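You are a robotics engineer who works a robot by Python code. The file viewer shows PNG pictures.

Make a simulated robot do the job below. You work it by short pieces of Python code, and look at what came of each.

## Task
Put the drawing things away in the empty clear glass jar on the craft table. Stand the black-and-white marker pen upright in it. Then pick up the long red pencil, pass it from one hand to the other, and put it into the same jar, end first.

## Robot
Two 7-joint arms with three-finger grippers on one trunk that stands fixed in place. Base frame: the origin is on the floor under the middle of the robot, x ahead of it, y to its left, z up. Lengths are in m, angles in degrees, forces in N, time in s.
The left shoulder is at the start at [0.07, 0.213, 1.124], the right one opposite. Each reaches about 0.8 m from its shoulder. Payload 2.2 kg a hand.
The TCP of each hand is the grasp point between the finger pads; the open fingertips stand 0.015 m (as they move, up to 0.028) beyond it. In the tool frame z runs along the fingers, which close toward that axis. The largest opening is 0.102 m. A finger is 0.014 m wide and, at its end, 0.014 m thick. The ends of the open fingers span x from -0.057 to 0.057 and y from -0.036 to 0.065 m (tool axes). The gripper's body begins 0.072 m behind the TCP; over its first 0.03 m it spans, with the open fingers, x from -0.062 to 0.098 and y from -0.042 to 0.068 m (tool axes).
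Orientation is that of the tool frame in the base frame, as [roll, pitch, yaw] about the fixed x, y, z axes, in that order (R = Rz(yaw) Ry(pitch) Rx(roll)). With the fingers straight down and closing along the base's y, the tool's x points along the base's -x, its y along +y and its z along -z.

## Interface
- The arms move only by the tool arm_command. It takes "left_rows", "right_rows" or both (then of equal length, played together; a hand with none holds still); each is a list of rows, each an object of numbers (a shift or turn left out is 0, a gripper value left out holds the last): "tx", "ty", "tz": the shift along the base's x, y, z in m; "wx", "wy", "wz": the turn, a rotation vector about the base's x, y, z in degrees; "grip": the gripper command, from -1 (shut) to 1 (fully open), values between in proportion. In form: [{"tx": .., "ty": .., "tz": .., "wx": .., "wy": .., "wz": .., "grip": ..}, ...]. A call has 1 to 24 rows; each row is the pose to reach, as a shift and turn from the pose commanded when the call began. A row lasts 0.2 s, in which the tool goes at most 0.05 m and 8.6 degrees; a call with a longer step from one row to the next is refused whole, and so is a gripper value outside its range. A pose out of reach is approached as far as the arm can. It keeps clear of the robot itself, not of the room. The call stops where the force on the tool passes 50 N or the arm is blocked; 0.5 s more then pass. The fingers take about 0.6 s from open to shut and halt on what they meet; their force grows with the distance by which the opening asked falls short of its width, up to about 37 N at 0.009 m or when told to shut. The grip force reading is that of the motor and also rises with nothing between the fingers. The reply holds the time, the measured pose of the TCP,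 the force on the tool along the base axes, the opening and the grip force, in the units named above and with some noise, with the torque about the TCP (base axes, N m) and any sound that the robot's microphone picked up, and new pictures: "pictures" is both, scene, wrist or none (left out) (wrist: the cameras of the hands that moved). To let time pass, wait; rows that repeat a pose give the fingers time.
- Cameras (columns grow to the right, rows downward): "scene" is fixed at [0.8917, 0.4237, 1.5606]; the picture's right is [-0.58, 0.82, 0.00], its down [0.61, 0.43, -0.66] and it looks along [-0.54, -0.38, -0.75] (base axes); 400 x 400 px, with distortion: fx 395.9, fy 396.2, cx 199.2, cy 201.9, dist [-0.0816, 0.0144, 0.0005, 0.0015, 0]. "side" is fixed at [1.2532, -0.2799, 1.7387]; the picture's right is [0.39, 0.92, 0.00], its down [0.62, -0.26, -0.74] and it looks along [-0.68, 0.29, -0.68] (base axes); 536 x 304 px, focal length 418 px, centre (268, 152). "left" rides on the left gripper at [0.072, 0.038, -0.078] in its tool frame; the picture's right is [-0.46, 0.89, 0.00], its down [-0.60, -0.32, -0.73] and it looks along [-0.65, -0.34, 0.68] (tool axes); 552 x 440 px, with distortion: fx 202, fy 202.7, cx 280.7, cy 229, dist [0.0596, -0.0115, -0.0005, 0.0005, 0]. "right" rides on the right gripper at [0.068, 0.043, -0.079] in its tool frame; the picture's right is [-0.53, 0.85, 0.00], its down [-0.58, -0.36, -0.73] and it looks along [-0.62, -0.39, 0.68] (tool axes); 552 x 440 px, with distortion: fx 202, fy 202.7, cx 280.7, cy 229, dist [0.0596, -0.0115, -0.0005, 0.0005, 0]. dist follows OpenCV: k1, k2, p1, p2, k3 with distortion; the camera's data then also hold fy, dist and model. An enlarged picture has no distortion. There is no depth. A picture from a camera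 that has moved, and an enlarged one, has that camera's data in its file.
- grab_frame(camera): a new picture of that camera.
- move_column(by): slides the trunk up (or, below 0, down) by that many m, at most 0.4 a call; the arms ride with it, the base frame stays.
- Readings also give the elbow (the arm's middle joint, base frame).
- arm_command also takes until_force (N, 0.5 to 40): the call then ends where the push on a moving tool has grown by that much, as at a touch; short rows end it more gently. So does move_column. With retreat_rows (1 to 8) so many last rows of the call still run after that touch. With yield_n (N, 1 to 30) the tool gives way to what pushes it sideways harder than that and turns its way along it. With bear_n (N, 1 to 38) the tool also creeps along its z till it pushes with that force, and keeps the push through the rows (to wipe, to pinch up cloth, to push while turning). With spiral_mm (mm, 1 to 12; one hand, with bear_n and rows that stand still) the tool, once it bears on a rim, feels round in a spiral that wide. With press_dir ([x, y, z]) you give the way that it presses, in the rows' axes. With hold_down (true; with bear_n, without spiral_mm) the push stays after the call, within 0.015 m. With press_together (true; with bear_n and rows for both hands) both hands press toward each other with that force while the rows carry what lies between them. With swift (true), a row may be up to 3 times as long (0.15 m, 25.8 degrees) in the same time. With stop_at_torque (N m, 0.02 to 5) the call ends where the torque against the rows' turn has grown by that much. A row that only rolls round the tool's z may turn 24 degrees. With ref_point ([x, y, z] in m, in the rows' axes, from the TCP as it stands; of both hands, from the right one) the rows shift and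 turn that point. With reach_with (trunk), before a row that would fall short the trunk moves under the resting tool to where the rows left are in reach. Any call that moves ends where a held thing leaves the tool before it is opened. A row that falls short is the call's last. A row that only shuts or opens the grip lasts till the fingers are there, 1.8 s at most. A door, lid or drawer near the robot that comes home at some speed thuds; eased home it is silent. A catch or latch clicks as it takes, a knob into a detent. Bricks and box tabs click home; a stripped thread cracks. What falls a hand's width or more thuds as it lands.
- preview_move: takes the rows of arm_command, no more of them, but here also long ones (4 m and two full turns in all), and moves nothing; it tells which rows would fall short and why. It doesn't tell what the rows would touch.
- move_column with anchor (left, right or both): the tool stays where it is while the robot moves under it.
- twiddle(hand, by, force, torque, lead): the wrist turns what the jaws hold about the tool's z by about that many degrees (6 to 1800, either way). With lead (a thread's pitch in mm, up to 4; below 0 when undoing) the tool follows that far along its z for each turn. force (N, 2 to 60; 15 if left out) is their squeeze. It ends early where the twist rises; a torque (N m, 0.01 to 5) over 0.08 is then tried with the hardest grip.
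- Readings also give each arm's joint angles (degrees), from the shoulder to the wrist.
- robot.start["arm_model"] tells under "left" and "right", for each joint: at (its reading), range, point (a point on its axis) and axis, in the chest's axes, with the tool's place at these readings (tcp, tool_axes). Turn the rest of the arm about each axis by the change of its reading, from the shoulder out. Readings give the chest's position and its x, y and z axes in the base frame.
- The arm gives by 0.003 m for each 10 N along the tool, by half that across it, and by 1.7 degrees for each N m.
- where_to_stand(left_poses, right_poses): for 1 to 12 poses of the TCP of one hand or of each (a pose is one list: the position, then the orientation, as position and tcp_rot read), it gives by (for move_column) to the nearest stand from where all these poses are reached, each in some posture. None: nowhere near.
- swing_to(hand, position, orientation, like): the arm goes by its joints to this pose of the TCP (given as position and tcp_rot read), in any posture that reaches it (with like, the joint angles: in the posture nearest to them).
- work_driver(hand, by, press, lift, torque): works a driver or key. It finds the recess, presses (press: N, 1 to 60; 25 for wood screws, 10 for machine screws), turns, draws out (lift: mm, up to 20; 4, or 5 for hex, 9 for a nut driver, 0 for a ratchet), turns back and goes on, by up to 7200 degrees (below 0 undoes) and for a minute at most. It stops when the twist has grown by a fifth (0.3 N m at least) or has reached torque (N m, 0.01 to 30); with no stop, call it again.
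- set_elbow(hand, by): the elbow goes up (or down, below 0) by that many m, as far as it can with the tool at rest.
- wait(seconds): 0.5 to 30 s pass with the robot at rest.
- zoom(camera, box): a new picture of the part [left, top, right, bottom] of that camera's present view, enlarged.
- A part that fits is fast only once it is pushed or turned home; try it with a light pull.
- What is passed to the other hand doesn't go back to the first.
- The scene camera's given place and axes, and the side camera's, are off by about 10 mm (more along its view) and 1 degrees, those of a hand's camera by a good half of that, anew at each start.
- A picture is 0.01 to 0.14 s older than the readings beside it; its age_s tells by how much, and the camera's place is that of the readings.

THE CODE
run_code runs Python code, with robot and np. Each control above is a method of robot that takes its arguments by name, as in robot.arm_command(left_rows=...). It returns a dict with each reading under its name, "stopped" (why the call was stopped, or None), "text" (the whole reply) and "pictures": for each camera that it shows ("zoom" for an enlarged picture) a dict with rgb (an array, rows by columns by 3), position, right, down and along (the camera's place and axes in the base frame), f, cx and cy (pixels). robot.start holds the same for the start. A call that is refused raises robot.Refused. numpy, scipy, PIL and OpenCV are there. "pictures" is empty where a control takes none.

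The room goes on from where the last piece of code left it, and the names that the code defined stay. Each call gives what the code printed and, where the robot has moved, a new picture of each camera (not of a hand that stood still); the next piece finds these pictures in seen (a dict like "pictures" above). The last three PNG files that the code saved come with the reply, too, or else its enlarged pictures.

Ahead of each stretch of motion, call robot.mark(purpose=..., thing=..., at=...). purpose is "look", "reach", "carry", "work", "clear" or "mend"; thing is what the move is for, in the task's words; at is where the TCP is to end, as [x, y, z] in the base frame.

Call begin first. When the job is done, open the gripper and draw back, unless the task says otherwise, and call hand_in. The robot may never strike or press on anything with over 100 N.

Request:
begin()

```text
The code runs in /workdir/runs/start0.
time: 0.0
left_position: [0.4687, 0.3291, 1.2031]
left_tcp_rot: [179.9, 0.0, -180.0]
left_force: [-0.4, -0.5, 0.6]
left_ft_torque: [0.0, -0.02, 0.01]
left_opening: 0.0998
left_grip_force: 0.1
left_joint angles: [-28.4, 141.9, 41.2, 70.2, 132.1, -103.5, 16.7]
left_elbow: [0.2037, 0.3836, 1.3325]
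right_position: [0.4786, -0.143, 1.1951]
right_tcp_rot: [-180.0, -0.1, -179.9]
right_force: [0.6, 0.1, 0.3]
right_ft_torque: [-0.01, 0.0, -0.01]
right_opening: 0.0997
right_grip_force: 0.0
right_joint angles: [123.0, 26.2, -86.9, 71.7, -65.5, 115.2, -128.2]
right_elbow: [0.3046, -0.3215, 1.2777]
trunk travel left (down, up): [-0.661, 0.279]
chest position: [0.0007, -0.0002, 1.1243]
chest axes: [[1.0, 0.0004, 0.0], [-0.0004, 1.0, 0.0], [0.0, 0.0, 1.0]]
at 0 s; pictures: scene, right, left, side
```

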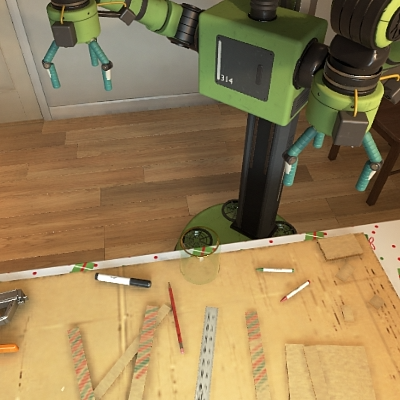

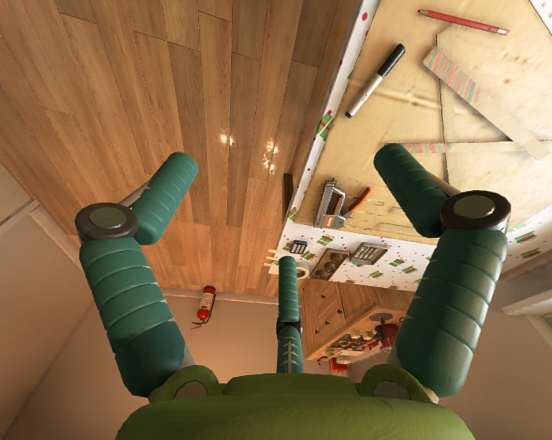

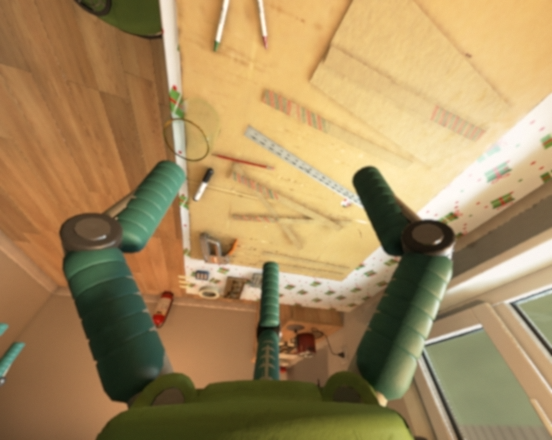

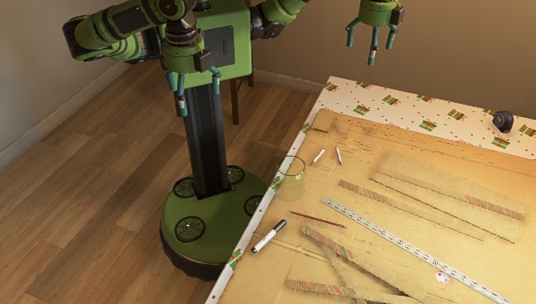

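```python
import pickle, cv2
from PIL import Image
print(robot.start.keys())
for k,v in robot.start['pictures'].items():
    print(k,{a:b for a,b in v.items() if a!='rgb'})
print(robot.start['arm_model'])
z1=robot.zoom(camera='scene',box=[80,215,240,375])
z2=robot.zoom(camera='side',box=[235,140,365,270])
z3=robot.zoom(camera='right',box=[330,0,530,150])
for z in (z1,z2,z3):
    print(z['text']); print({a:(b if a!='rgb' else b.shape) for a,b in z['pictures']['zoom'].items()})
```

```text
dict_keys(['stopped', 'text', 'time', 'left_position', 'left_tcp_rot', 'left_force', 'left_ft_torque', 'left_opening', 'left_grip_force', 'left_joint angles', 'left_elbow', 'right_position', 'right_tcp_rot', 'right_force', 'right_ft_torque', 'right_opening', 'right_grip_force', 'right_joint angles', 'right_elbow', 'trunk travel left (down, up)', 'chest position', 'chest axes', 'pictures', 'arm_model'])
scene {'position': array([0.8917, 0.4237, 1.5606]), 'right': array([-0.5767,  0.817 ,  0.    ]), 'down': array([ 0.6137,  0.4332, -0.66  ]), 'along': array([-0.5392, -0.3806, -0.7512]), 'f': 395.9, 'cx': 199.2, 'cy': 201.9, 'fy': 396.2, 'dist': array([-0.0816,  0.0144,  0.0005,  0.0015,  0.    ]), 'model': 'radial', 'age_s': 0.065}
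right {'position': array([ 0.411 , -0.1004,  1.2729]), 'right': array([ 5.329e-01,  8.462e-01, -3.000e-04]), 'down': array([ 0.5775, -0.3634,  0.7311]), 'along': array([ 0.6186, -0.3898, -0.6822]), 'f': 202.0, 'cx': 280.7, 'cy': 229.0, 'fy': 202.7, 'dist': array([ 0.0596, -0.0115, -0.0005,  0.0005,  0.    ]), 'model': 'radial', 'age_s': 0.047}
left {'position': array([0.3968, 0.3672, 1.2807]), 'right': array([4.636e-01, 8.860e-01, 7.000e-04]), 'down': array([ 0.6036, -0.3164,  0.7318]), 'along': array([ 0.6487, -0.3389, -0.6814]), 'f': 202.0, 'cx': 280.7, 'cy': 229.0, 'fy': 202.7, 'dist': array([ 0.0596, -0.0115, -0.0005,  0.0005,  0.    ]), 'model': 'radial', 'age_s': 0.049}
side {'position': array([ 1.2532, -0.2799,  1.7387]), 'right': array([0.3889, 0.9213, 0.    ]), 'down': array([ 0.6224, -0.2627, -0.7373]), 'along': array([-0.6793,  0.2867, -0.6756]), 'f': 417.6, 'cx': 268.0, 'cy': 152.0, 'age_s': 0.075}
{'left': {'at': [-28.39, 141.92, 41.19, 70.16, 132.08, -103.53, 16.66], 'range': [[-66.0, 170.0], [-23.0, 147.0], [-147.0, 147.0], [2.0, 144.0], [-164.0, 164.0], [-115.0, 115.0], [-172.0, 172.0]], 'point': [[0.07, 0.1462, 0.0], [0.07, 0.2133, 0.0], [0.1039, 0.2691, 0.0627], [0.2075, 0.3844, 0.2088], [0.2922, 0.3813, 0.2485], [0.4686, 0.3286, 0.2929], [0.4686, 0.3286, 0.2379]], 'axis': [[0.0, -1.0, 0.0], [0.8797, 0.0, -0.4755], [-0.3743, -0.6167, -0.6925], [0.3587, 0.5924, -0.7214], [-0.9314, 0.2783, -0.2345], [-0.2863, -0.9582, 0.0], [-0.0006, 0.0001, 1.0]], 'slides': [False, False, False, False, False, False, False], 'tcp': [0.4687, 0.3286, 0.0794], 'tool_axes': [[-1.0, -0.0004, -0.0006], [-0.0004, 1.0, -0.0001], [0.0006, -0.0001, -1.0]]}, 'right': {'at': [123.04, 26.18, -86.94, 71.66, -65.52, 115.16, -128.19], 'range': [[-66.0, 170.0], [-23.0, 147.0], [-147.0, 147.0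], [2.0, 144.0], [-164.0, 164.0], [-115.0, 115.0], [-172.0, 172.0]], 'point': [[0.07, -0.1462, 0.0], [0.07, -0.2133, 0.0], [0.1381, -0.2532, 0.0443], [0.3067, -0.3206, 0.1558], [0.374, -0.2774, 0.2043], [0.4799, -0.1426, 0.2847], [0.4799, -0.1426, 0.2297]], 'axis': [[0.0, -1.0, 0.0], [0.5453, 0.0, -0.8383], [0.7522, -0.4413, 0.4893], [-0.5642, -0.0479, 0.8242], [0.5597, 0.7117, 0.4245], [-0.7862, 0.618, 0.0005], [-0.0009, -0.0004, -1.0]], 'slides': [False, False, False, False, False, False, False], 'tcp': [0.4797, -0.1427, 0.0712], 'tool_axes': [[-1.0, -0.0003, 0.0009], [-0.0003, 1.0, -0.0004], [-0.0009, -0.0004, -1.0]]}}
2.44 times; it has an f, cx and cy of its own
{'position': array([0.8917, 0.4237, 1.5606]), 'right': array([-0.5767,  0.817 ,  0.    ]), 'down': array([ 0.6137,  0.4332, -0.66  ]), 'along': array([-0.5392, -0.3806, -0.7512]), 'f': 966.1, 'cx': 298.6, 'cy': -32.1, 'age_s': 0.065, 'rgb': (400, 400, 3)}
2.34 times; it has an f, cx and cy of its own
{'position': array([ 1.2532, -0.2799,  1.7387]), 'right': array([0.3889, 0.9213, 0.    ]), 'down': array([ 0.6224, -0.2627, -0.7373]), 'along': array([-0.6793,  0.2867, -0.6756]), 'f': 976.6, 'cx': 193.2, 'cy': 28.1, 'age_s': 0.075, 'rgb': (304, 536, 3)}
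2.94 times; it has an f, cx and cy of its own
{'position': array([ 0.411 , -0.1004,  1.2729]), 'right': array([ 5.329e-01,  8.462e-01, -3.000e-04]), 'down': array([ 0.5775, -0.3634,  0.7311]), 'along': array([ 0.6186, -0.3898, -0.6822]), 'f': 594.7, 'cx': -137.1, 'cy': 640.0, 'age_s': 0.047, 'rgb': (443, 552, 3)}
at 0 s; pictures: 002_zoom.png, 003_zoom.png, 004_zoom.png
```

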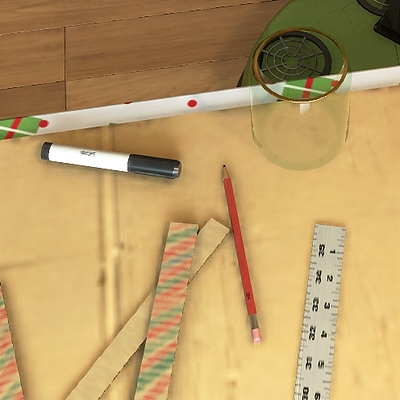

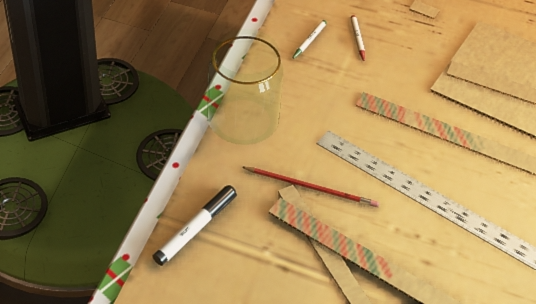

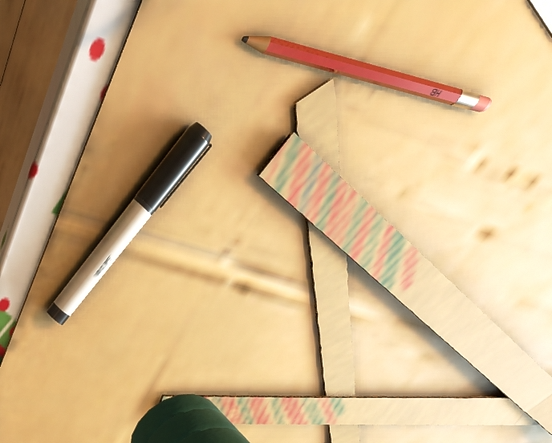

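```python
Z={}
def zm(name,cam,box):
    z=robot.zoom(camera=cam,box=box)['pictures']['zoom']; Z[name]=z; return z
def save(name,imgs,s=2,grid=True):
    out=[]
    H=max(i.shape[0] for i in imgs)
    for im in imgs:
        im=cv2.resize(np.ascontiguousarray(im),None,fx=s,fy=s,interpolation=cv2.INTER_CUBIC)
        pad=np.zeros((H*s,im.shape[1],3),np.uint8); pad[:im.shape[0]]=im
        out.append(pad)
    Image.fromarray(np.hstack(out)).save(name)
Z['s0']=z1['pictures']['zoom'];Z['d0']=z2['pictures']['zoom'];Z['r0']=z3['pictures']['zoom']
zm('l0','left',[150,85,300,215])
save('a.png',[Z['s0']['rgb']]);save('b.png',[Z['d0']['rgb']]);save('c.png',[Z['l0']['rgb']])
```

```text
at 0 s; pictures: a.png, b.png, c.png
```

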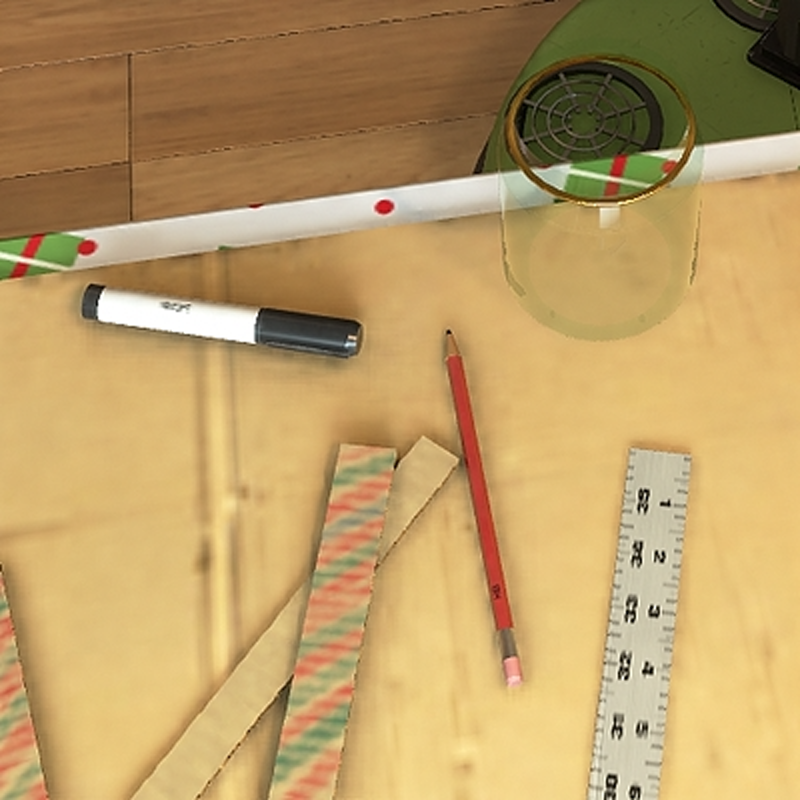

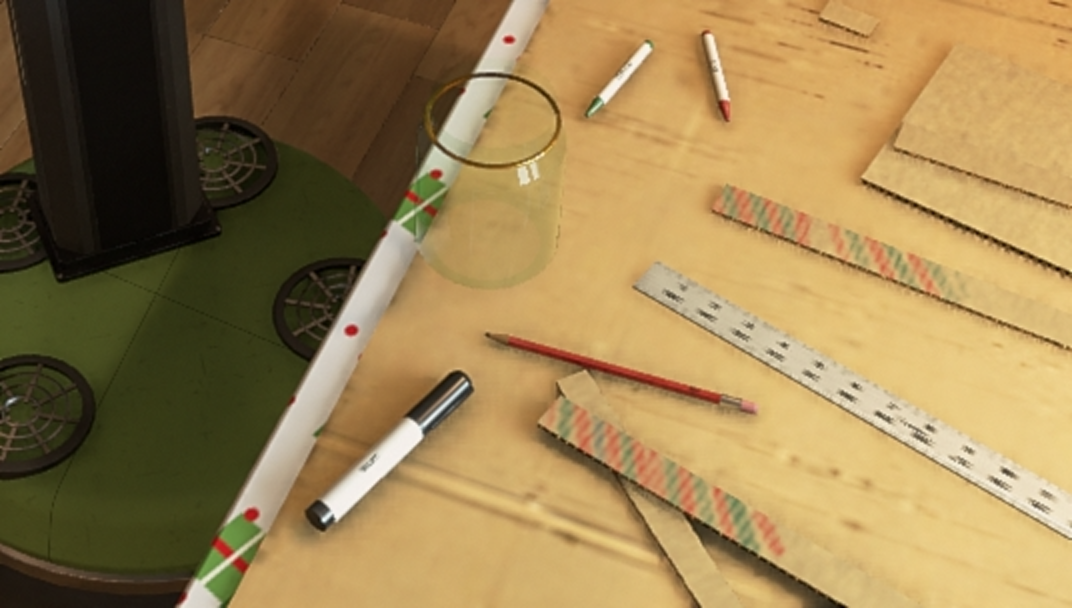

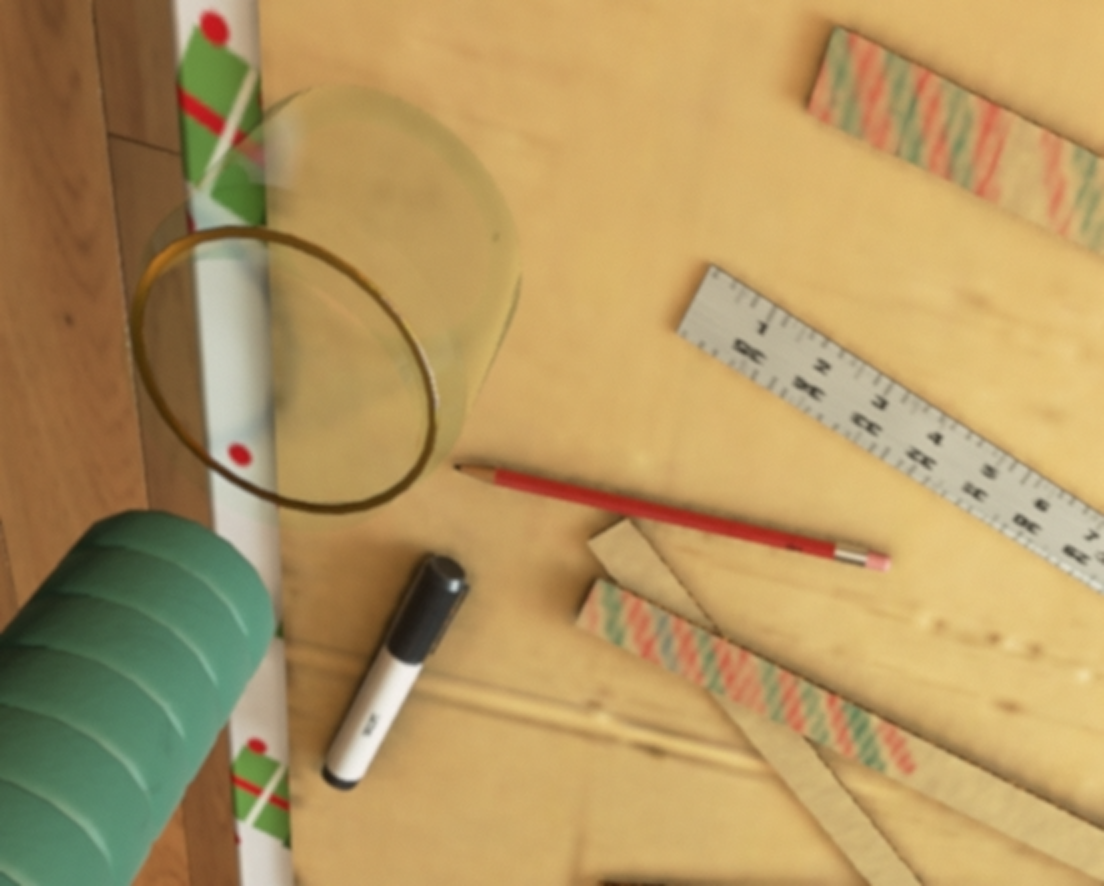

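```python
save('a.png',[Z['r0']['rgb']])
def ray(z,u,v):
    if 'dist' in z:
        K=np.array([[z['f'],0,z['cx']],[0,z['fy'],z['cy']],[0,0,1]])
        x,y=cv2.undistortPoints(np.array([[[u,v]]],float),K,np.array(z['dist']))[0,0]
    else: x=(u-z['cx'])/z['f'];y=(v-z['cy'])/z['f']
    d=x*z['right']+y*z['down']+z['along']; return z['position'],d/np.linalg.norm(d)
def proj(z,p):
    q=np.asarray(p)-z['position']; x=q@z['right']/(q@z['along']); y=q@z['down']/(q@z['along'])
    if 'dist' in z:
        k1,k2,p1,p2,k3=z['dist']; r2=x*x+y*y; s=1+k1*r2+k2*r2*r2
        x,y=x*s+2*p1*x*y+p2*(r2+2*x*x),y*s+p1*(r2+2*y*y)+2*p2*x*y
    return np.stack([z['cx']+z['f']*x,z['cy']+z.get('fy',z['f'])*y],-1)
def tri(obs,s=2):
    A=np.zeros((3,3));b=np.zeros(3)
    for n,(u,v) in obs.items():
        o,d=ray(Z[n],u/s,v/s); M=np.eye(3)-np.outer(d,d);A+=M;b+=M@o
    p=np.linalg.solve(A,b)
    return p,{n:np.round(proj(Z[n],p)*s-np.array(uv),1) for n,uv in obs.items()}
def onz(z,u,v,h):
    o,d=ray(z,u,v); return o+d*(h-o[2])/d[2]
P={'ptip':{'s0':(448,330),'d0':(486,335),'l0':(455,467),'r0':(483,78)},
'pend':{'s0':(515,684),'d0':(757,409),'l0':(890,564),'r0':(980,210)},
'mcap':{'s0':(360,340),'d0':(464,379),'l0':(446,569),'r0':(402,260)},
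'mend':{'s0':(86,301),'d0':(316,520),'l0':(341,776),'r0':(112,636)},
'stripA':{'s0':(423,436),'d0':(557,381),'l0':(588,542),'r0':(592,208)},
'stripB':{'s0':(340,444),'d0':(539,423),'l0':(577,624),'r0':(518,350)},
}
for k,o in P.items(): print(k,*tri(o))
```

```text
ptip [0.54710468 0.08933974 0.75976252] {'s0': array([ -8.1, -30.4]), 'd0': array([ 3.1, 11.5]), 'l0': array([ 19.3, -11.6]), 'r0': array([12.8, -4.6])}
pend [0.66363005 0.21776028 0.76104696] {'s0': array([ -6.3, -29. ]), 'd0': array([1.3, 9.3]), 'l0': array([21.3, -5. ]), 'r0': array([ 5.6, -2.5])}
mcap [0.5772228  0.05994974 0.76489918] {'s0': array([ -9.9, -31.7]), 'd0': array([ 3.2, 11.7]), 'l0': array([ 19.3, -12.3]), 'r0': array([13.7, -5.8])}
mend [ 0.63670108 -0.05933374  0.7636657 ] {'s0': array([ -8.8, -28.7]), 'd0': array([ 7.8, 10.9]), 'l0': array([11.7, -9.1]), 'r0': array([ 5.7, -4.7])}
stripA [0.59724099 0.11457403 0.75999061] {'s0': array([ -7.9, -29.7]), 'd0': array([ 2.8, 11. ]), 'l0': array([19. , -8.8]), 'r0': array([11.3, -5.8])}
stripB [0.62362296 0.08859209 0.7637852 ] {'s0': array([ -7.3, -28.4]), 'd0': array([ 2.5, 10.3]), 'l0': array([17. , -8.9]), 'r0': array([10.3, -3.8])}
at 0 s; pictures: a.png
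```

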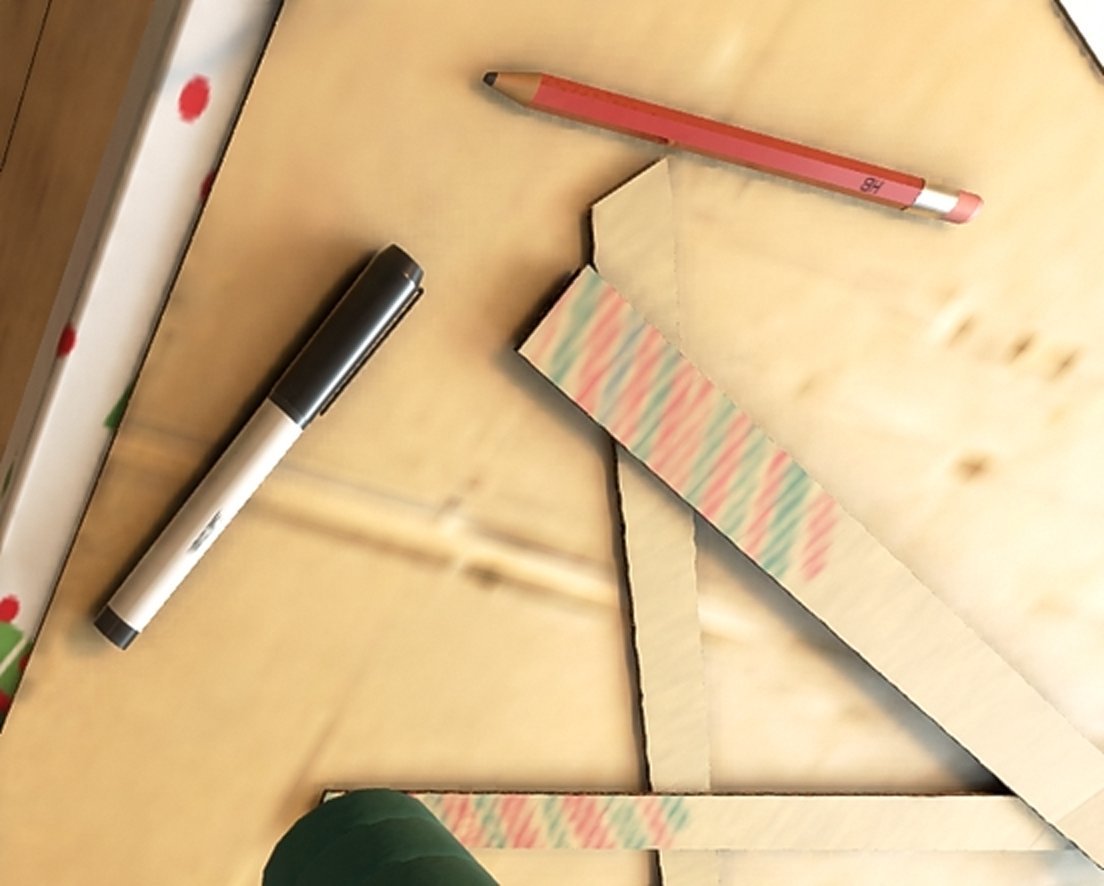

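```python
zm('sL','scene',[270,80,400,210]);zm('sR','scene',[25,0,125,100]);zm('dR','side',[140,30,240,125]);zm('dL','side',[330,0,420,75])
save('a.png',[Z['sL']['rgb'],Z['sR']['rgb']]);save('b.png',[Z['dR']['rgb']]);save('c.png',[Z['dL']['rgb']])
```

```text
at 0 s; pictures: a.png, b.png, c.png
```

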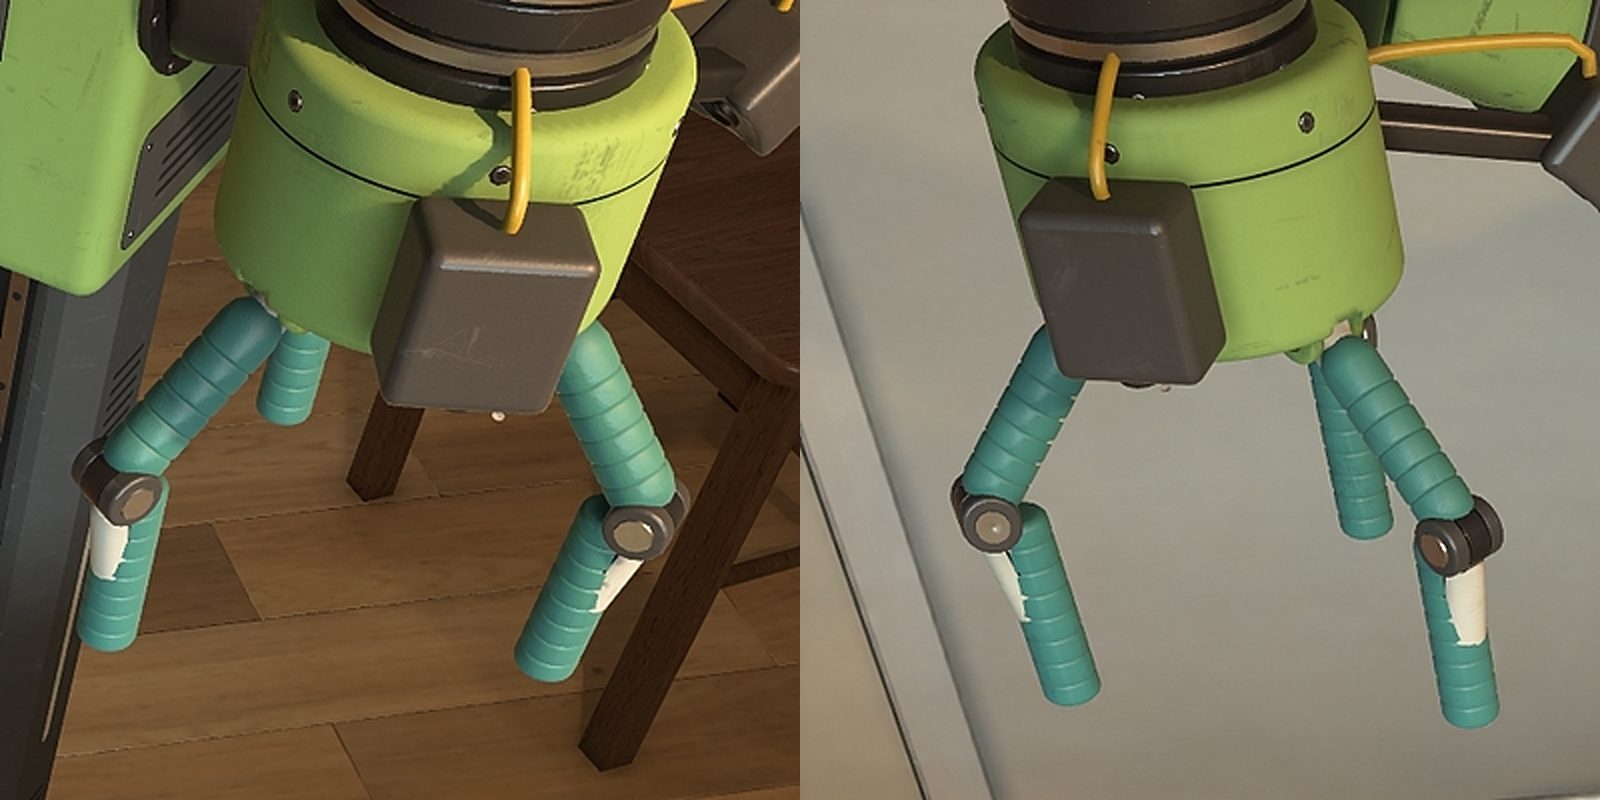

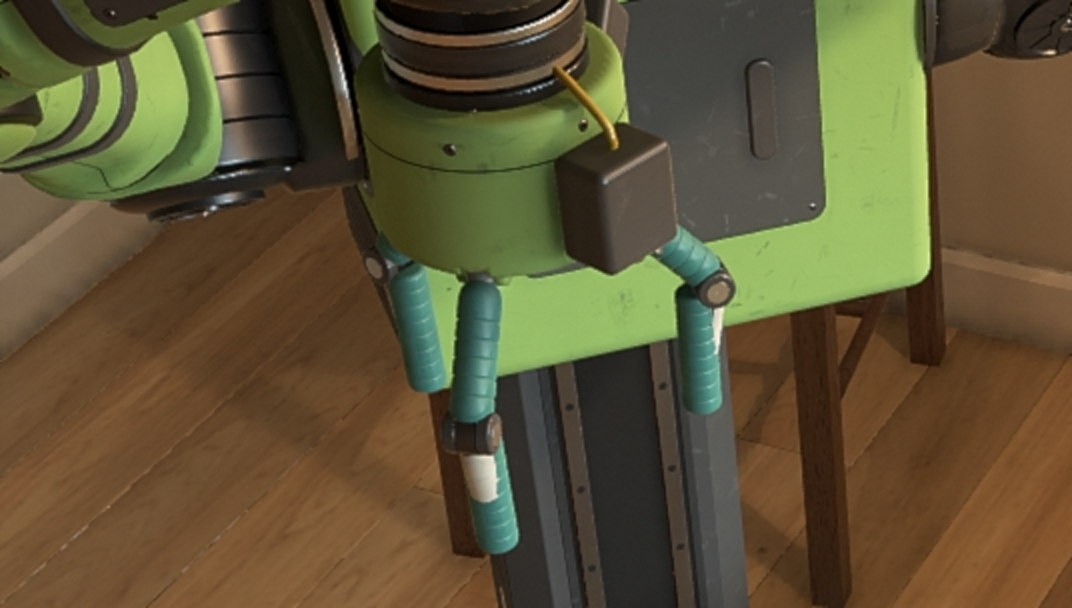

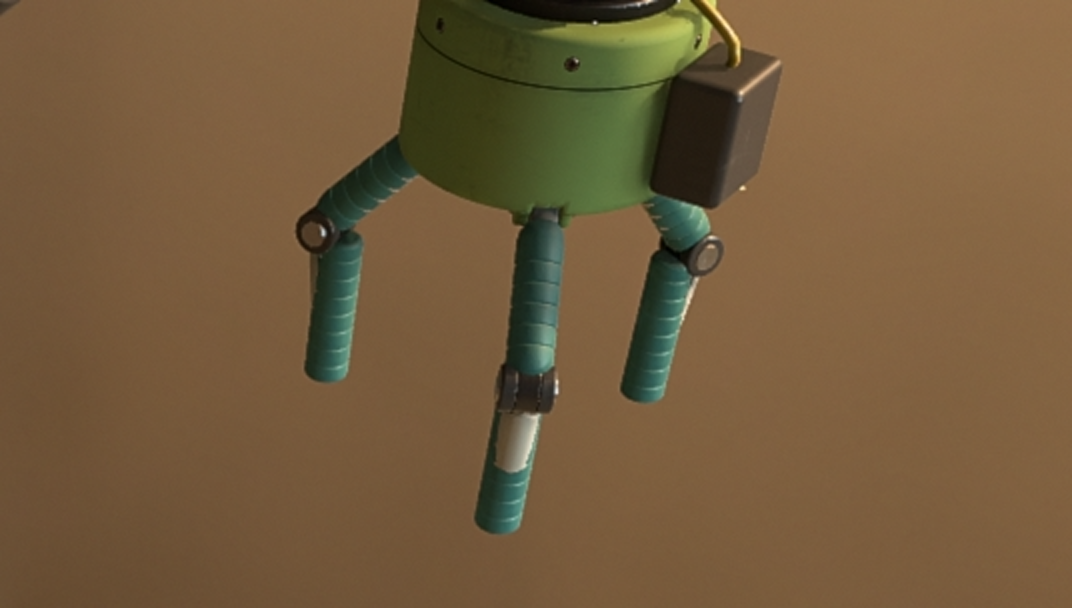

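```python
from scipy.spatial.transform import Rotation as Rot
from scipy.optimize import least_squares
def Rm(rpy): return Rot.from_euler('xyz',rpy,degrees=True).as_matrix()
def rpy(R): return Rot.from_matrix(R).as_euler('xyz',degrees=True)
S=robot.start
def pose(r,h): return np.array(r[h+'_position']),Rm(r[h+'_tcp_rot'])
CAM={'s0':'scene','sL':'scene','sR':'scene','d0':'side','dR':'side','dL':'side','l0':'left','r0':'right'}
FD={'A':np.array([0,1.,0]),'B':np.array([.866,-.5,0]),'C':np.array([-.866,-.5,0])}
tips={'sL':('left',{'A':(543,662),'B':(283,408),'C':(107,632)}),'sR':('right',{'A':(672,712),'B':(566,525),'C':(272,690)}),
'dR':('right',{'A':(702,401),'B':(428,381),'C':(498,541)}),'dL':('left',{'A':(642,393),'B':(326,372),'C':(497,523)})}
kn={'sL':('left',{'A':(648,522),'C':(116,484)}),'sR':('right',{'A':(660,535),'C':(186,516)}),'dR':('right',{'A':(712,287),'C':(472,434)}),'dL':('left',{'A':(702,252),'B':(320,229),'C':(527,389)})}
P['ruler1']={'s0':(630,448),'d0':(634,286),'l0':(677,329)}
P['ruler2']={'s0':(691,453),'d0':(658,261),'l0':(711,264)}
P['dot1']={'s0':(384,207),'d0':(351,330),'l0':(240,455),'r0':(194,98)}
P['dot2']={'s0':(88,247),'d0':(252,514),'l0':(257,746),'r0':(8,609)}
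P['stripC']={'s0':(458,460),'d0':(585,370),'l0':(628,519),'r0':(666,158)}
P['stripD']={'s0':(396,449),'d0':(561,395),'l0':(599,578),'r0':(589,265)}
P['mmid']={'s0':(258,326),'d0':(414,425),'l0':(403,657),'r0':(288,412)}
cams=['scene','side','left','right']
def corr(z,c):
    A=np.stack([z['right'],z['down'],z['along']],1); A2=A@Rot.from_rotvec(c[3:]).as_matrix()
    y=dict(z); y['position']=z['position']+A@c[:3]; y['right'],y['down'],y['along']=A2.T; return y
def BA(P,extra=None,verbose=True):
    names=list(P)
    x0=np.r_[np.zeros(24),0.067,-0.033,np.concatenate([tri(P[k])[0] for k in names])]
    def res(x):
        C={c:x[6*i:6*i+6] for i,c in enumerate(cams)}; r=[]
        for c in cams:
            s=1 if c in('scene','side') else .55
            r+=list(C[c][:3]/(np.array([.006,.006,.012])*s))+list(C[c][3:]/(np.radians(.7)*s))
        ZZ={n:corr(Z[n],C[CAM[n]]) for n in CAM}
        for i,k in enumerate(names):
            p=x[26+3*i:29+3*i]
            for n,uv in P[k].items(): r+=list((proj(ZZ[n],p)*2+0.5-uv)/(4 if k[0]=='m' else 1.5))
        for D,rad,zz,sg in((tips,.057,.0155,4),(kn,x[24],x[25],4)):
            for n,(h,o) in D.items():
                p,R=pose(S,h)
                for f,uv in o.items(): r+=list((proj(ZZ[n],p+R@(FD[f]*rad+[0,0,zz]))*2+0.5-uv)/sg)
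        if extra: r+=list(extra(C))
        return np.array(r)
    s=least_squares(res,x0,x_scale=0.01)
    cov=np.linalg.inv(s.jac.T@s.jac); sd=np.sqrt(np.diag(cov))
    C={c:s.x[6*i:6*i+6] for i,c in enumerate(cams)}
    X={k:s.x[26+3*i:29+3*i] for i,k in enumerate(names)}
    if verbose:
        print('rms',np.sqrt(np.mean(s.fun**2)),'knuckle',s.x[24:26])
        for c in cams: print(c,np.round(C[c][:3]*1000,1),np.round(np.degrees(C[c][3:]),2))
        for i,k in enumerate(names): print(k,np.round(X[k],4),np.round(sd[26+3*i:29+3*i],4))
    return C,X
CC,X=BA(P)
def ZC(n): return corr(Z[n],CC[CAM[n]])
rim={'s0':[(508,125),(600,57),(692,135),(600,203),(530,175),(670,180)],'d0':[(428,120),(493,74),(559,118),(495,165)],'l0':[(137,330),(240,233),(434,410),(330,509),(370,290),(200,455)]}
def rr(x):
    r=[]
    for n,l in rim.items():
        for u,v in l:
            p=onz(ZC(n),(u-.5)/2,(v-.5)/2,x[2]); r.append(np.hypot(*(p[:2]-x[:2]))-x[3])
    return r
s=least_squares(rr,[.5,.15,.86,.04]);print('rim',s.x,np.round(s.fun,4)); RIM=s.x
```

```text
rms 0.5377858790690384 knuckle [ 0.0655371  -0.03252848]
scene [ -6.    0.3 -16.9] [ 1.04 -0.21 -0.14]
side [1.3 5.9 5.9] [-0.44 -0.2  -0.27]
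left [ 3.3  0.7 -3.4] [-0.16  0.09  0.61]
right [-0.   1.8  2.2] [-0.23 -0.2  -0.12]
ptip [0.55   0.0826 0.7558] [0.0017 0.0009 0.0019]
pend [0.6674 0.2126 0.7575] [0.0017 0.0008 0.002 ]
mcap [0.5806 0.0526 0.761 ] [0.0019 0.0011 0.0024]
mend [ 0.6409 -0.0668  0.7611] [0.0019 0.0014 0.0026]
stripA [0.6008 0.108  0.7561] [0.0017 0.0008 0.0019]
stripB [0.6273 0.0819 0.7603] [0.0017 0.0008 0.0019]
ruler1 [0.5485 0.1894 0.7534] [0.0018 0.0009 0.002 ]
ruler2 [0.5352 0.2138 0.7545] [0.0018 0.0009 0.0021]
dot1 [0.5085 0.008  0.7486] [0.0018 0.001  0.0019]
dot2 [ 0.6144 -0.0976  0.7486] [0.0018 0.0011 0.0021]
stripC [0.6001 0.1287 0.7559] [0.0017 0.0008 0.0019]
stripD [0.6144 0.104  0.7607] [0.0017 0.0008 0.0019]
mmid [0.6026 0.0101 0.7642] [0.0019 0.0012 0.0025]
rim [0.47463879 0.11901192 0.86615787 0.04133009] [ 0.0001 -0.0013  0.001   0.0009 -0.0003  0.0021  0.0003 -0.0004 -0.0006
 -0.0011  0.0008 -0.0004 -0.0007 -0.0002 -0.0014  0.0011]
at 0 s; pictures: none, as the robot has not moved
```

```python
zm('sJ','scene',[168,220,234,288]);zm('dJ','side',[265,150,320,205]);zm('rM','right',[335,35,420,125]);zm('sM','scene',[90,247,157,314]);zm('dM','side',[244,212,296,260])
CAM.update(sJ='scene',dJ='side',rM='right',sM='scene',dM='side')
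def circ(c,r,z): 
    t=np.linspace(0,2*np.pi,60); return np.c_[c[0]+r*np.cos(t),c[1]+r*np.sin(t),np.full(60,z)]
def over(z,ptsl,s=2):
    im=cv2.resize(np.ascontiguousarray(z['rgb']),None,fx=s,fy=s,interpolation=cv2.INTER_CUBIC)
    for pts in ptsl:
        for uv in proj(z,np.atleast_2d(pts)):
            cv2.circle(im,(int(round(uv[0]*s+(s-1)/2)),int(round(uv[1]*s+(s-1)/2))),1,(0,0,255),-1)
    return im
L=[circ(RIM,RIM[3],RIM[2]),circ(RIM,.047,.7525)]
save('a.png',[over(ZC('sJ'),L),over(ZC('dJ'),L)[:,250:850]],1)
save('b.png',[Z['rM']['rgb']]);save('c.png',[Z['sM']['rgb'],Z['dM']['rgb'][:,110:430]])
AM=S['arm_model']
def fk(h,q,cz=1.1243,full=False):
    m=AM[h];R=np.eye(3);t=np.zeros(3);pts=[];ax=[]
    for i in range(7):
        p=np.array(m['point'][i]);a=np.array(m['axis'][i]);a=a/np.linalg.norm(a)
        pts.append(R@p+t+[0,0,cz]);ax.append(R@a)
        Ri=Rot.from_rotvec(a*np.radians(q[i]-m['at'][i])).as_matrix()
        t=t+R@(p-Ri@p);R=R@Ri
    p=R@np.array(m['tcp'])+t+[0,0,cz];Rt=R@np.array(m['tool_axes']).T
    return (p,Rt,np.array(pts),np.array(ax)) if full else (p,Rt)
for e in (2,10,20,30,40,60,144):
    q=list(AM['right']['at']);q[3]=e;pts=fk('right',q,full=True)[2];print(e,np.linalg.norm(pts[5]-pts[1]))
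```

```text
2 0.5808938951986611
10 0.5827851195895994
20 0.5811629934893426
30 0.5751249633698999
40 0.5647172093638966
60 0.5311439021457703
144 0.23493711184558425
at 0 s; pictures: a.png, b.png, c.png
```

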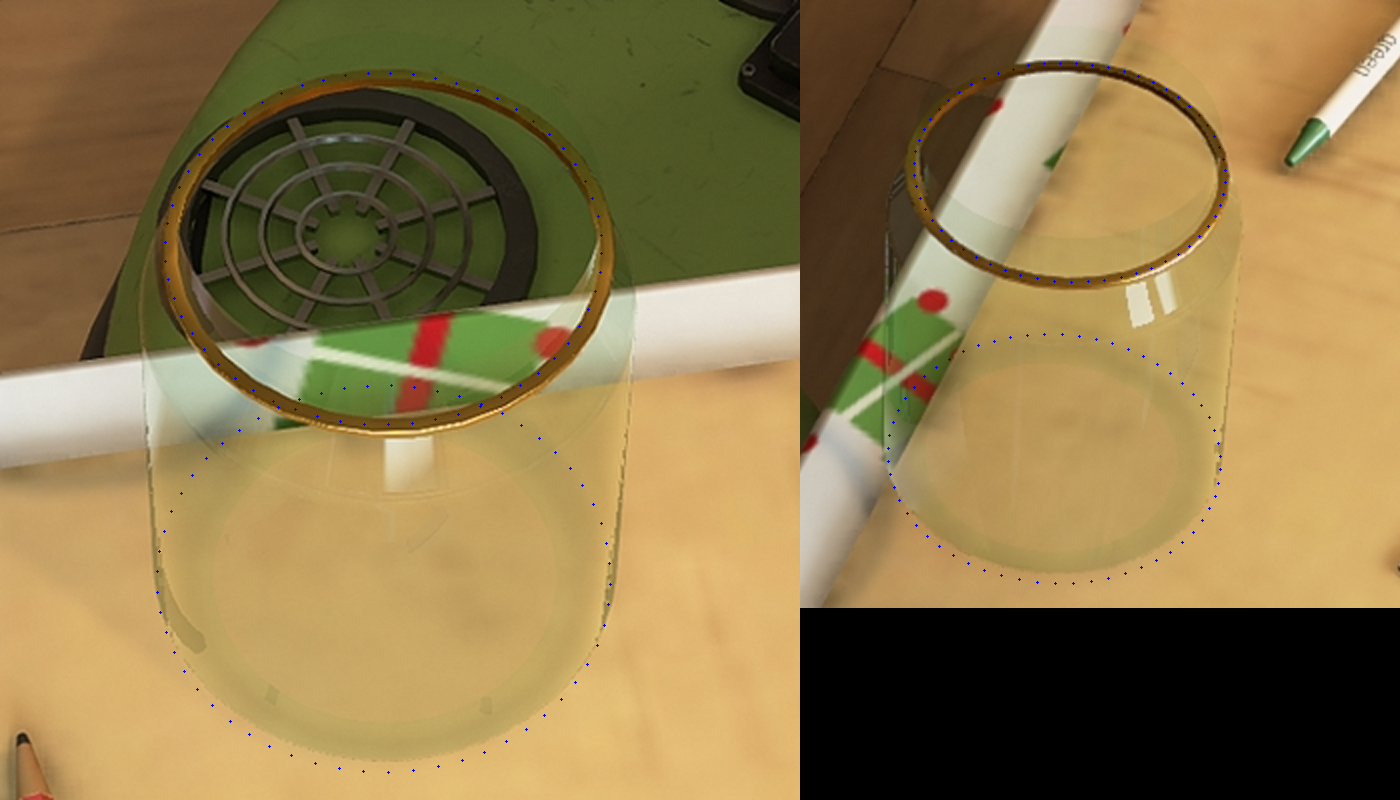

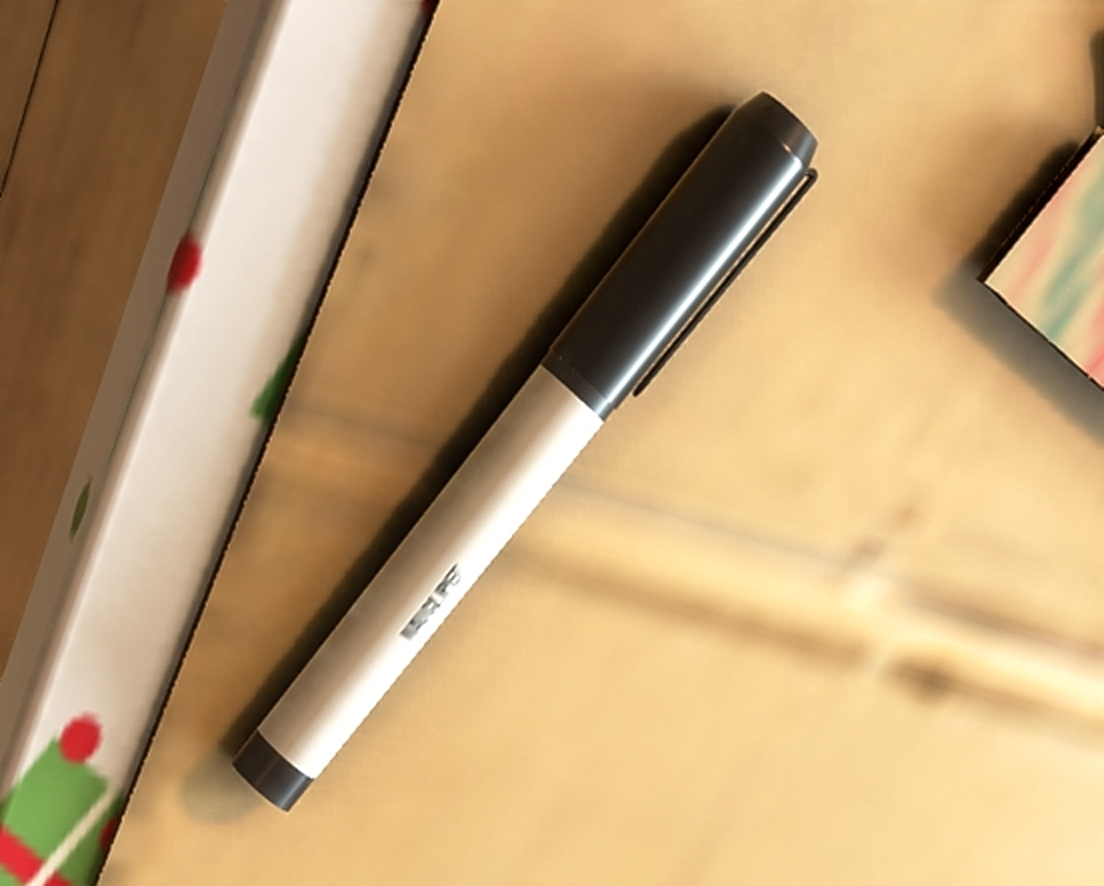

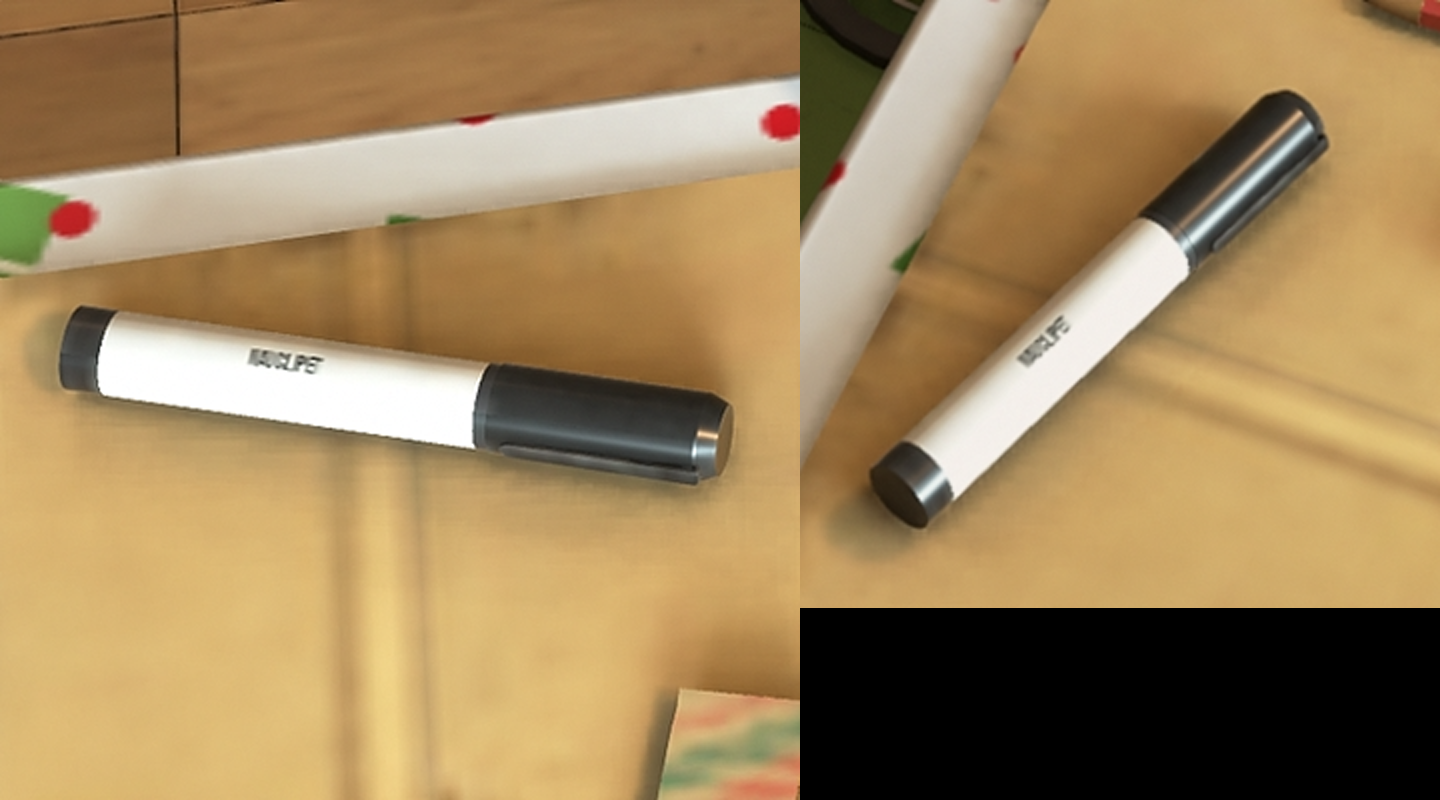

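```python
def triC(obs,s=2):
    A=np.zeros((3,3));b=np.zeros(3)
    for n,(u,v) in obs.items():
        o,d=ray(ZC(n),(u-(s-1)/2)/s,(v-(s-1)/2)/s); M=np.eye(3)-np.outer(d,d);A+=M;b+=M@o
    p=np.linalg.solve(A,b)
    print(np.round(p,4),{n:np.round(proj(ZC(n),p)*s+(s-1)/2-np.array(uv),1) for n,uv in obs.items()}); return p
mcap=triC({'sM':(724,440),'dM':(723,110),'rM':(790,117)});mbut=triC({'sM':(71,347),'dM':(319,499),'rM':(260,787)})
print('len',np.linalg.norm(mcap-mbut))
def unit(v): v=np.array(v,float);return v/np.linalg.norm(v)
def RV(a,deg): return Rot.from_rotvec(unit(a)*np.radians(deg)).as_matrix()
UP=np.array([0,0,1.])
def ext(op): return .028-(.05-np.sqrt(.05**2-(op/2-.0175)**2))
def gpts(op):
    pts=[];t=np.linspace(0,2*np.pi,12,endpoint=False);r=op/2+.007;e=ext(op)
    for d in FD.values():
        for zz in np.linspace(e-.048,e,7): pts+=[d*r+[.007*np.cos(a),.007*np.sin(a),zz] for a in t]
        k=d*(r+.0085)+[0,0,e-.048];n=np.cross(UP,d)
        for w in(-.008,.008): pts+=[k+n*w+.0075*(d*np.cos(a)+UP*np.sin(a)) for a in t]
        b=d*.033+[0,0,-.07]
        for s in np.linspace(0,1,6): pts+=[b+(k-b)*s+.0075*(d*np.cos(a)+n*np.sin(a)) for a in t]
    for zz in np.linspace(-.072,-.125,5): pts+=list(circ([0,0],.042,zz))
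    for ang,r0,r1,w in((150,.04,.064,.016),(32,.078,.112,.018)):
        d=np.array([np.cos(np.radians(ang)),np.sin(np.radians(ang)),0]);n=np.cross(UP,d)
        pts+=[d*a+n*b+UP*c for a in np.linspace(r0,r1,3) for b in(-w,0,w) for c in(-.072,-.09,-.11)]
    return np.array(pts)
def jarclear(p,R,op):
    q=p+gpts(op)@R.T; r=np.hypot(q[:,0]-RIM[0],q[:,1]-RIM[1])
    prof=np.array([[.0455,z] for z in np.arange(.752,.85,.002)]+[[.0455-.004*s,.85+.016*s] for s in np.linspace(0,1,9)])
    return np.min(np.hypot(r[:,None]-prof[:,0],q[:,2:]-prof[:,1]))-.0017
def marker_grasp(mcap,mbut,table,beta=9,gamma=5,s=.013,clr=.0015):
    m=mbut-mcap;m[2]=0;m=unit(m);y=-m;z=-UP;x=np.cross(y,z);V=np.stack([x,y,z],1)
    V=V@RV([1,0,0],beta); V=RV(m,gamma)@V
    if V[:,2]@x>0: V=RV(m,-2*gamma)@V
    R=V@RV(UP,120)
    c=mcap+m*s;c[2]=table+.009
    p=c+V[:,1]*.0093-V[:,2]*.02
    low=min((p+gpts(o)@R.T)[:,2].min() for o in(.023,.035,.045))
    p=p+V[:,2]*(table+clr-low)/V[2,2]
    return p,R,V,c
pg,Rg,Vg,cg=marker_grasp(mcap,mbut,.7525)
print(pg,rpy(Rg),Rg[:,2],'pinch in V',Vg.T@(cg-pg),'jar',jarclear(pg,Rg,.045))
LAST=dict(S)
def cur(h): return pose(LAST,h)
def g_of(op): return float(np.clip(op/.102*2-1,-1,1))
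def rows(h,path):
    p0,R0=cur(h);out=[]
    for p,R,g in path:
        w=Rot.from_matrix(R@R0.T).as_rotvec(degrees=True);d=p-p0
        r=dict(tx=float(d[0]),ty=float(d[1]),tz=float(d[2]),wx=float(w[0]),wy=float(w[1]),wz=float(w[2]))
        if g is not None:r['grip']=float(g)
        out.append(r)
    return out
def ease(n,a=.25):
    t=(np.arange(200)+.5)/200;v=np.minimum(1,np.minimum(t,1-t)/a);c=np.r_[0,np.cumsum(v)];return np.interp(np.arange(1,n+1)/n,np.linspace(0,1,201),c/c[-1])
def bez(ps,s):
    ps=[np.array(p,float) for p in ps]
    while len(ps)>1: ps=[a+(b-a)*s for a,b in zip(ps,ps[1:])]
    return ps[0]
def mk(p0,R0,ctrl,R1,n,g0=None,g1=None,rs=(0,1),gs=(0,1),a=.25):
    w=Rot.from_matrix(R1@R0.T).as_rotvec();out=[]
    ss=np.linspace(0,1,200);B=np.array([bez([p0]+list(ctrl),s) for s in ss]);l=np.r_[0,np.cumsum(np.linalg.norm(np.diff(B,axis=0),axis=1)+1e-9)]
    for s in ease(n,a):
        u=np.interp(s,l/l[-1],ss);k=np.clip((s-rs[0])/(rs[1]-rs[0]),0,1);kg=np.clip((s-gs[0])/(gs[1]-gs[0]),0,1)
        out.append((bez([p0]+list(ctrl),u),Rot.from_rotvec(w*k).as_matrix()@R0,None if g1 is None else (g1 if g0 is None else g0+(g1-g0)*kg)))
    return out
def steps(h,path):
    p0,R0=cur(h);a=b=0
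    for p,R,g in path: a=max(a,np.linalg.norm(p-p0));b=max(b,np.degrees(Rot.from_matrix(R@R0.T).magnitude()));p0,R0=p,R
    return round(a,4),round(b,2)
def go(left=None,right=None,**kw):
    if left: kw['left_rows']=rows('left',left)
    if right: kw['right_rows']=rows('right',right)
    r=robot.arm_command(**kw);LAST.update(r);print(r['text']);return r
ppre=pg+[0,0,.06]
path=mk(*cur('right'),[ppre+[0,0,.12],ppre],Rg,16,1,g_of(.045))
print(steps('right',path),min(jarclear(p,R,(g+1)*.051) for p,R,g in path))
print(robot.preview_move(right_rows=rows('right',path+[(pg,Rg,None)])))
pd=unit((X['pend']-X['ptip'])*[1,1,0]);pp=X['ptip']+pd*.11;pp[2]=.781
Rp=np.stack([-pd,np.cross(-UP,-pd),-UP],1)
print(robot.where_to_stand(left_poses=[list(pp)+list(rpy(Rp))],right_poses=[list(pg)+list(rpy(Rg))]))
```

```text
[0.5808 0.0542 0.762 ] {'sM': array([ 0.5, -1.3]), 'dM': array([-1. ,  1.7]), 'rM': array([ 2.4, -0.9])}
[ 0.641  -0.0676  0.7608] {'sM': array([1.2, 1.4]), 'dM': array([-0.4, -1.3]), 'rM': array([-1.2,  2.1])}
len 0.13591459471091108
[0.57853275 0.05367417 0.78715039] [171.13868953   5.24316478  85.51511623] [ 0.14651105 -0.10206119 -0.98392989] pinch in V [-7.29837373e-17 -9.30000000e-03  2.75423061e-02] jar 0.02138496136745797
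(np.float64(0.035), np.float64(7.88)) 0.032977309980650855
{'stopped': None, 'text': 'every row is in reach', 'every row is in reach': '', 'pictures': {}}
{'stopped': None, 'text': 'by: None', 'by': None, 'pictures': {}}
at 0 s; pictures: scene, side
```

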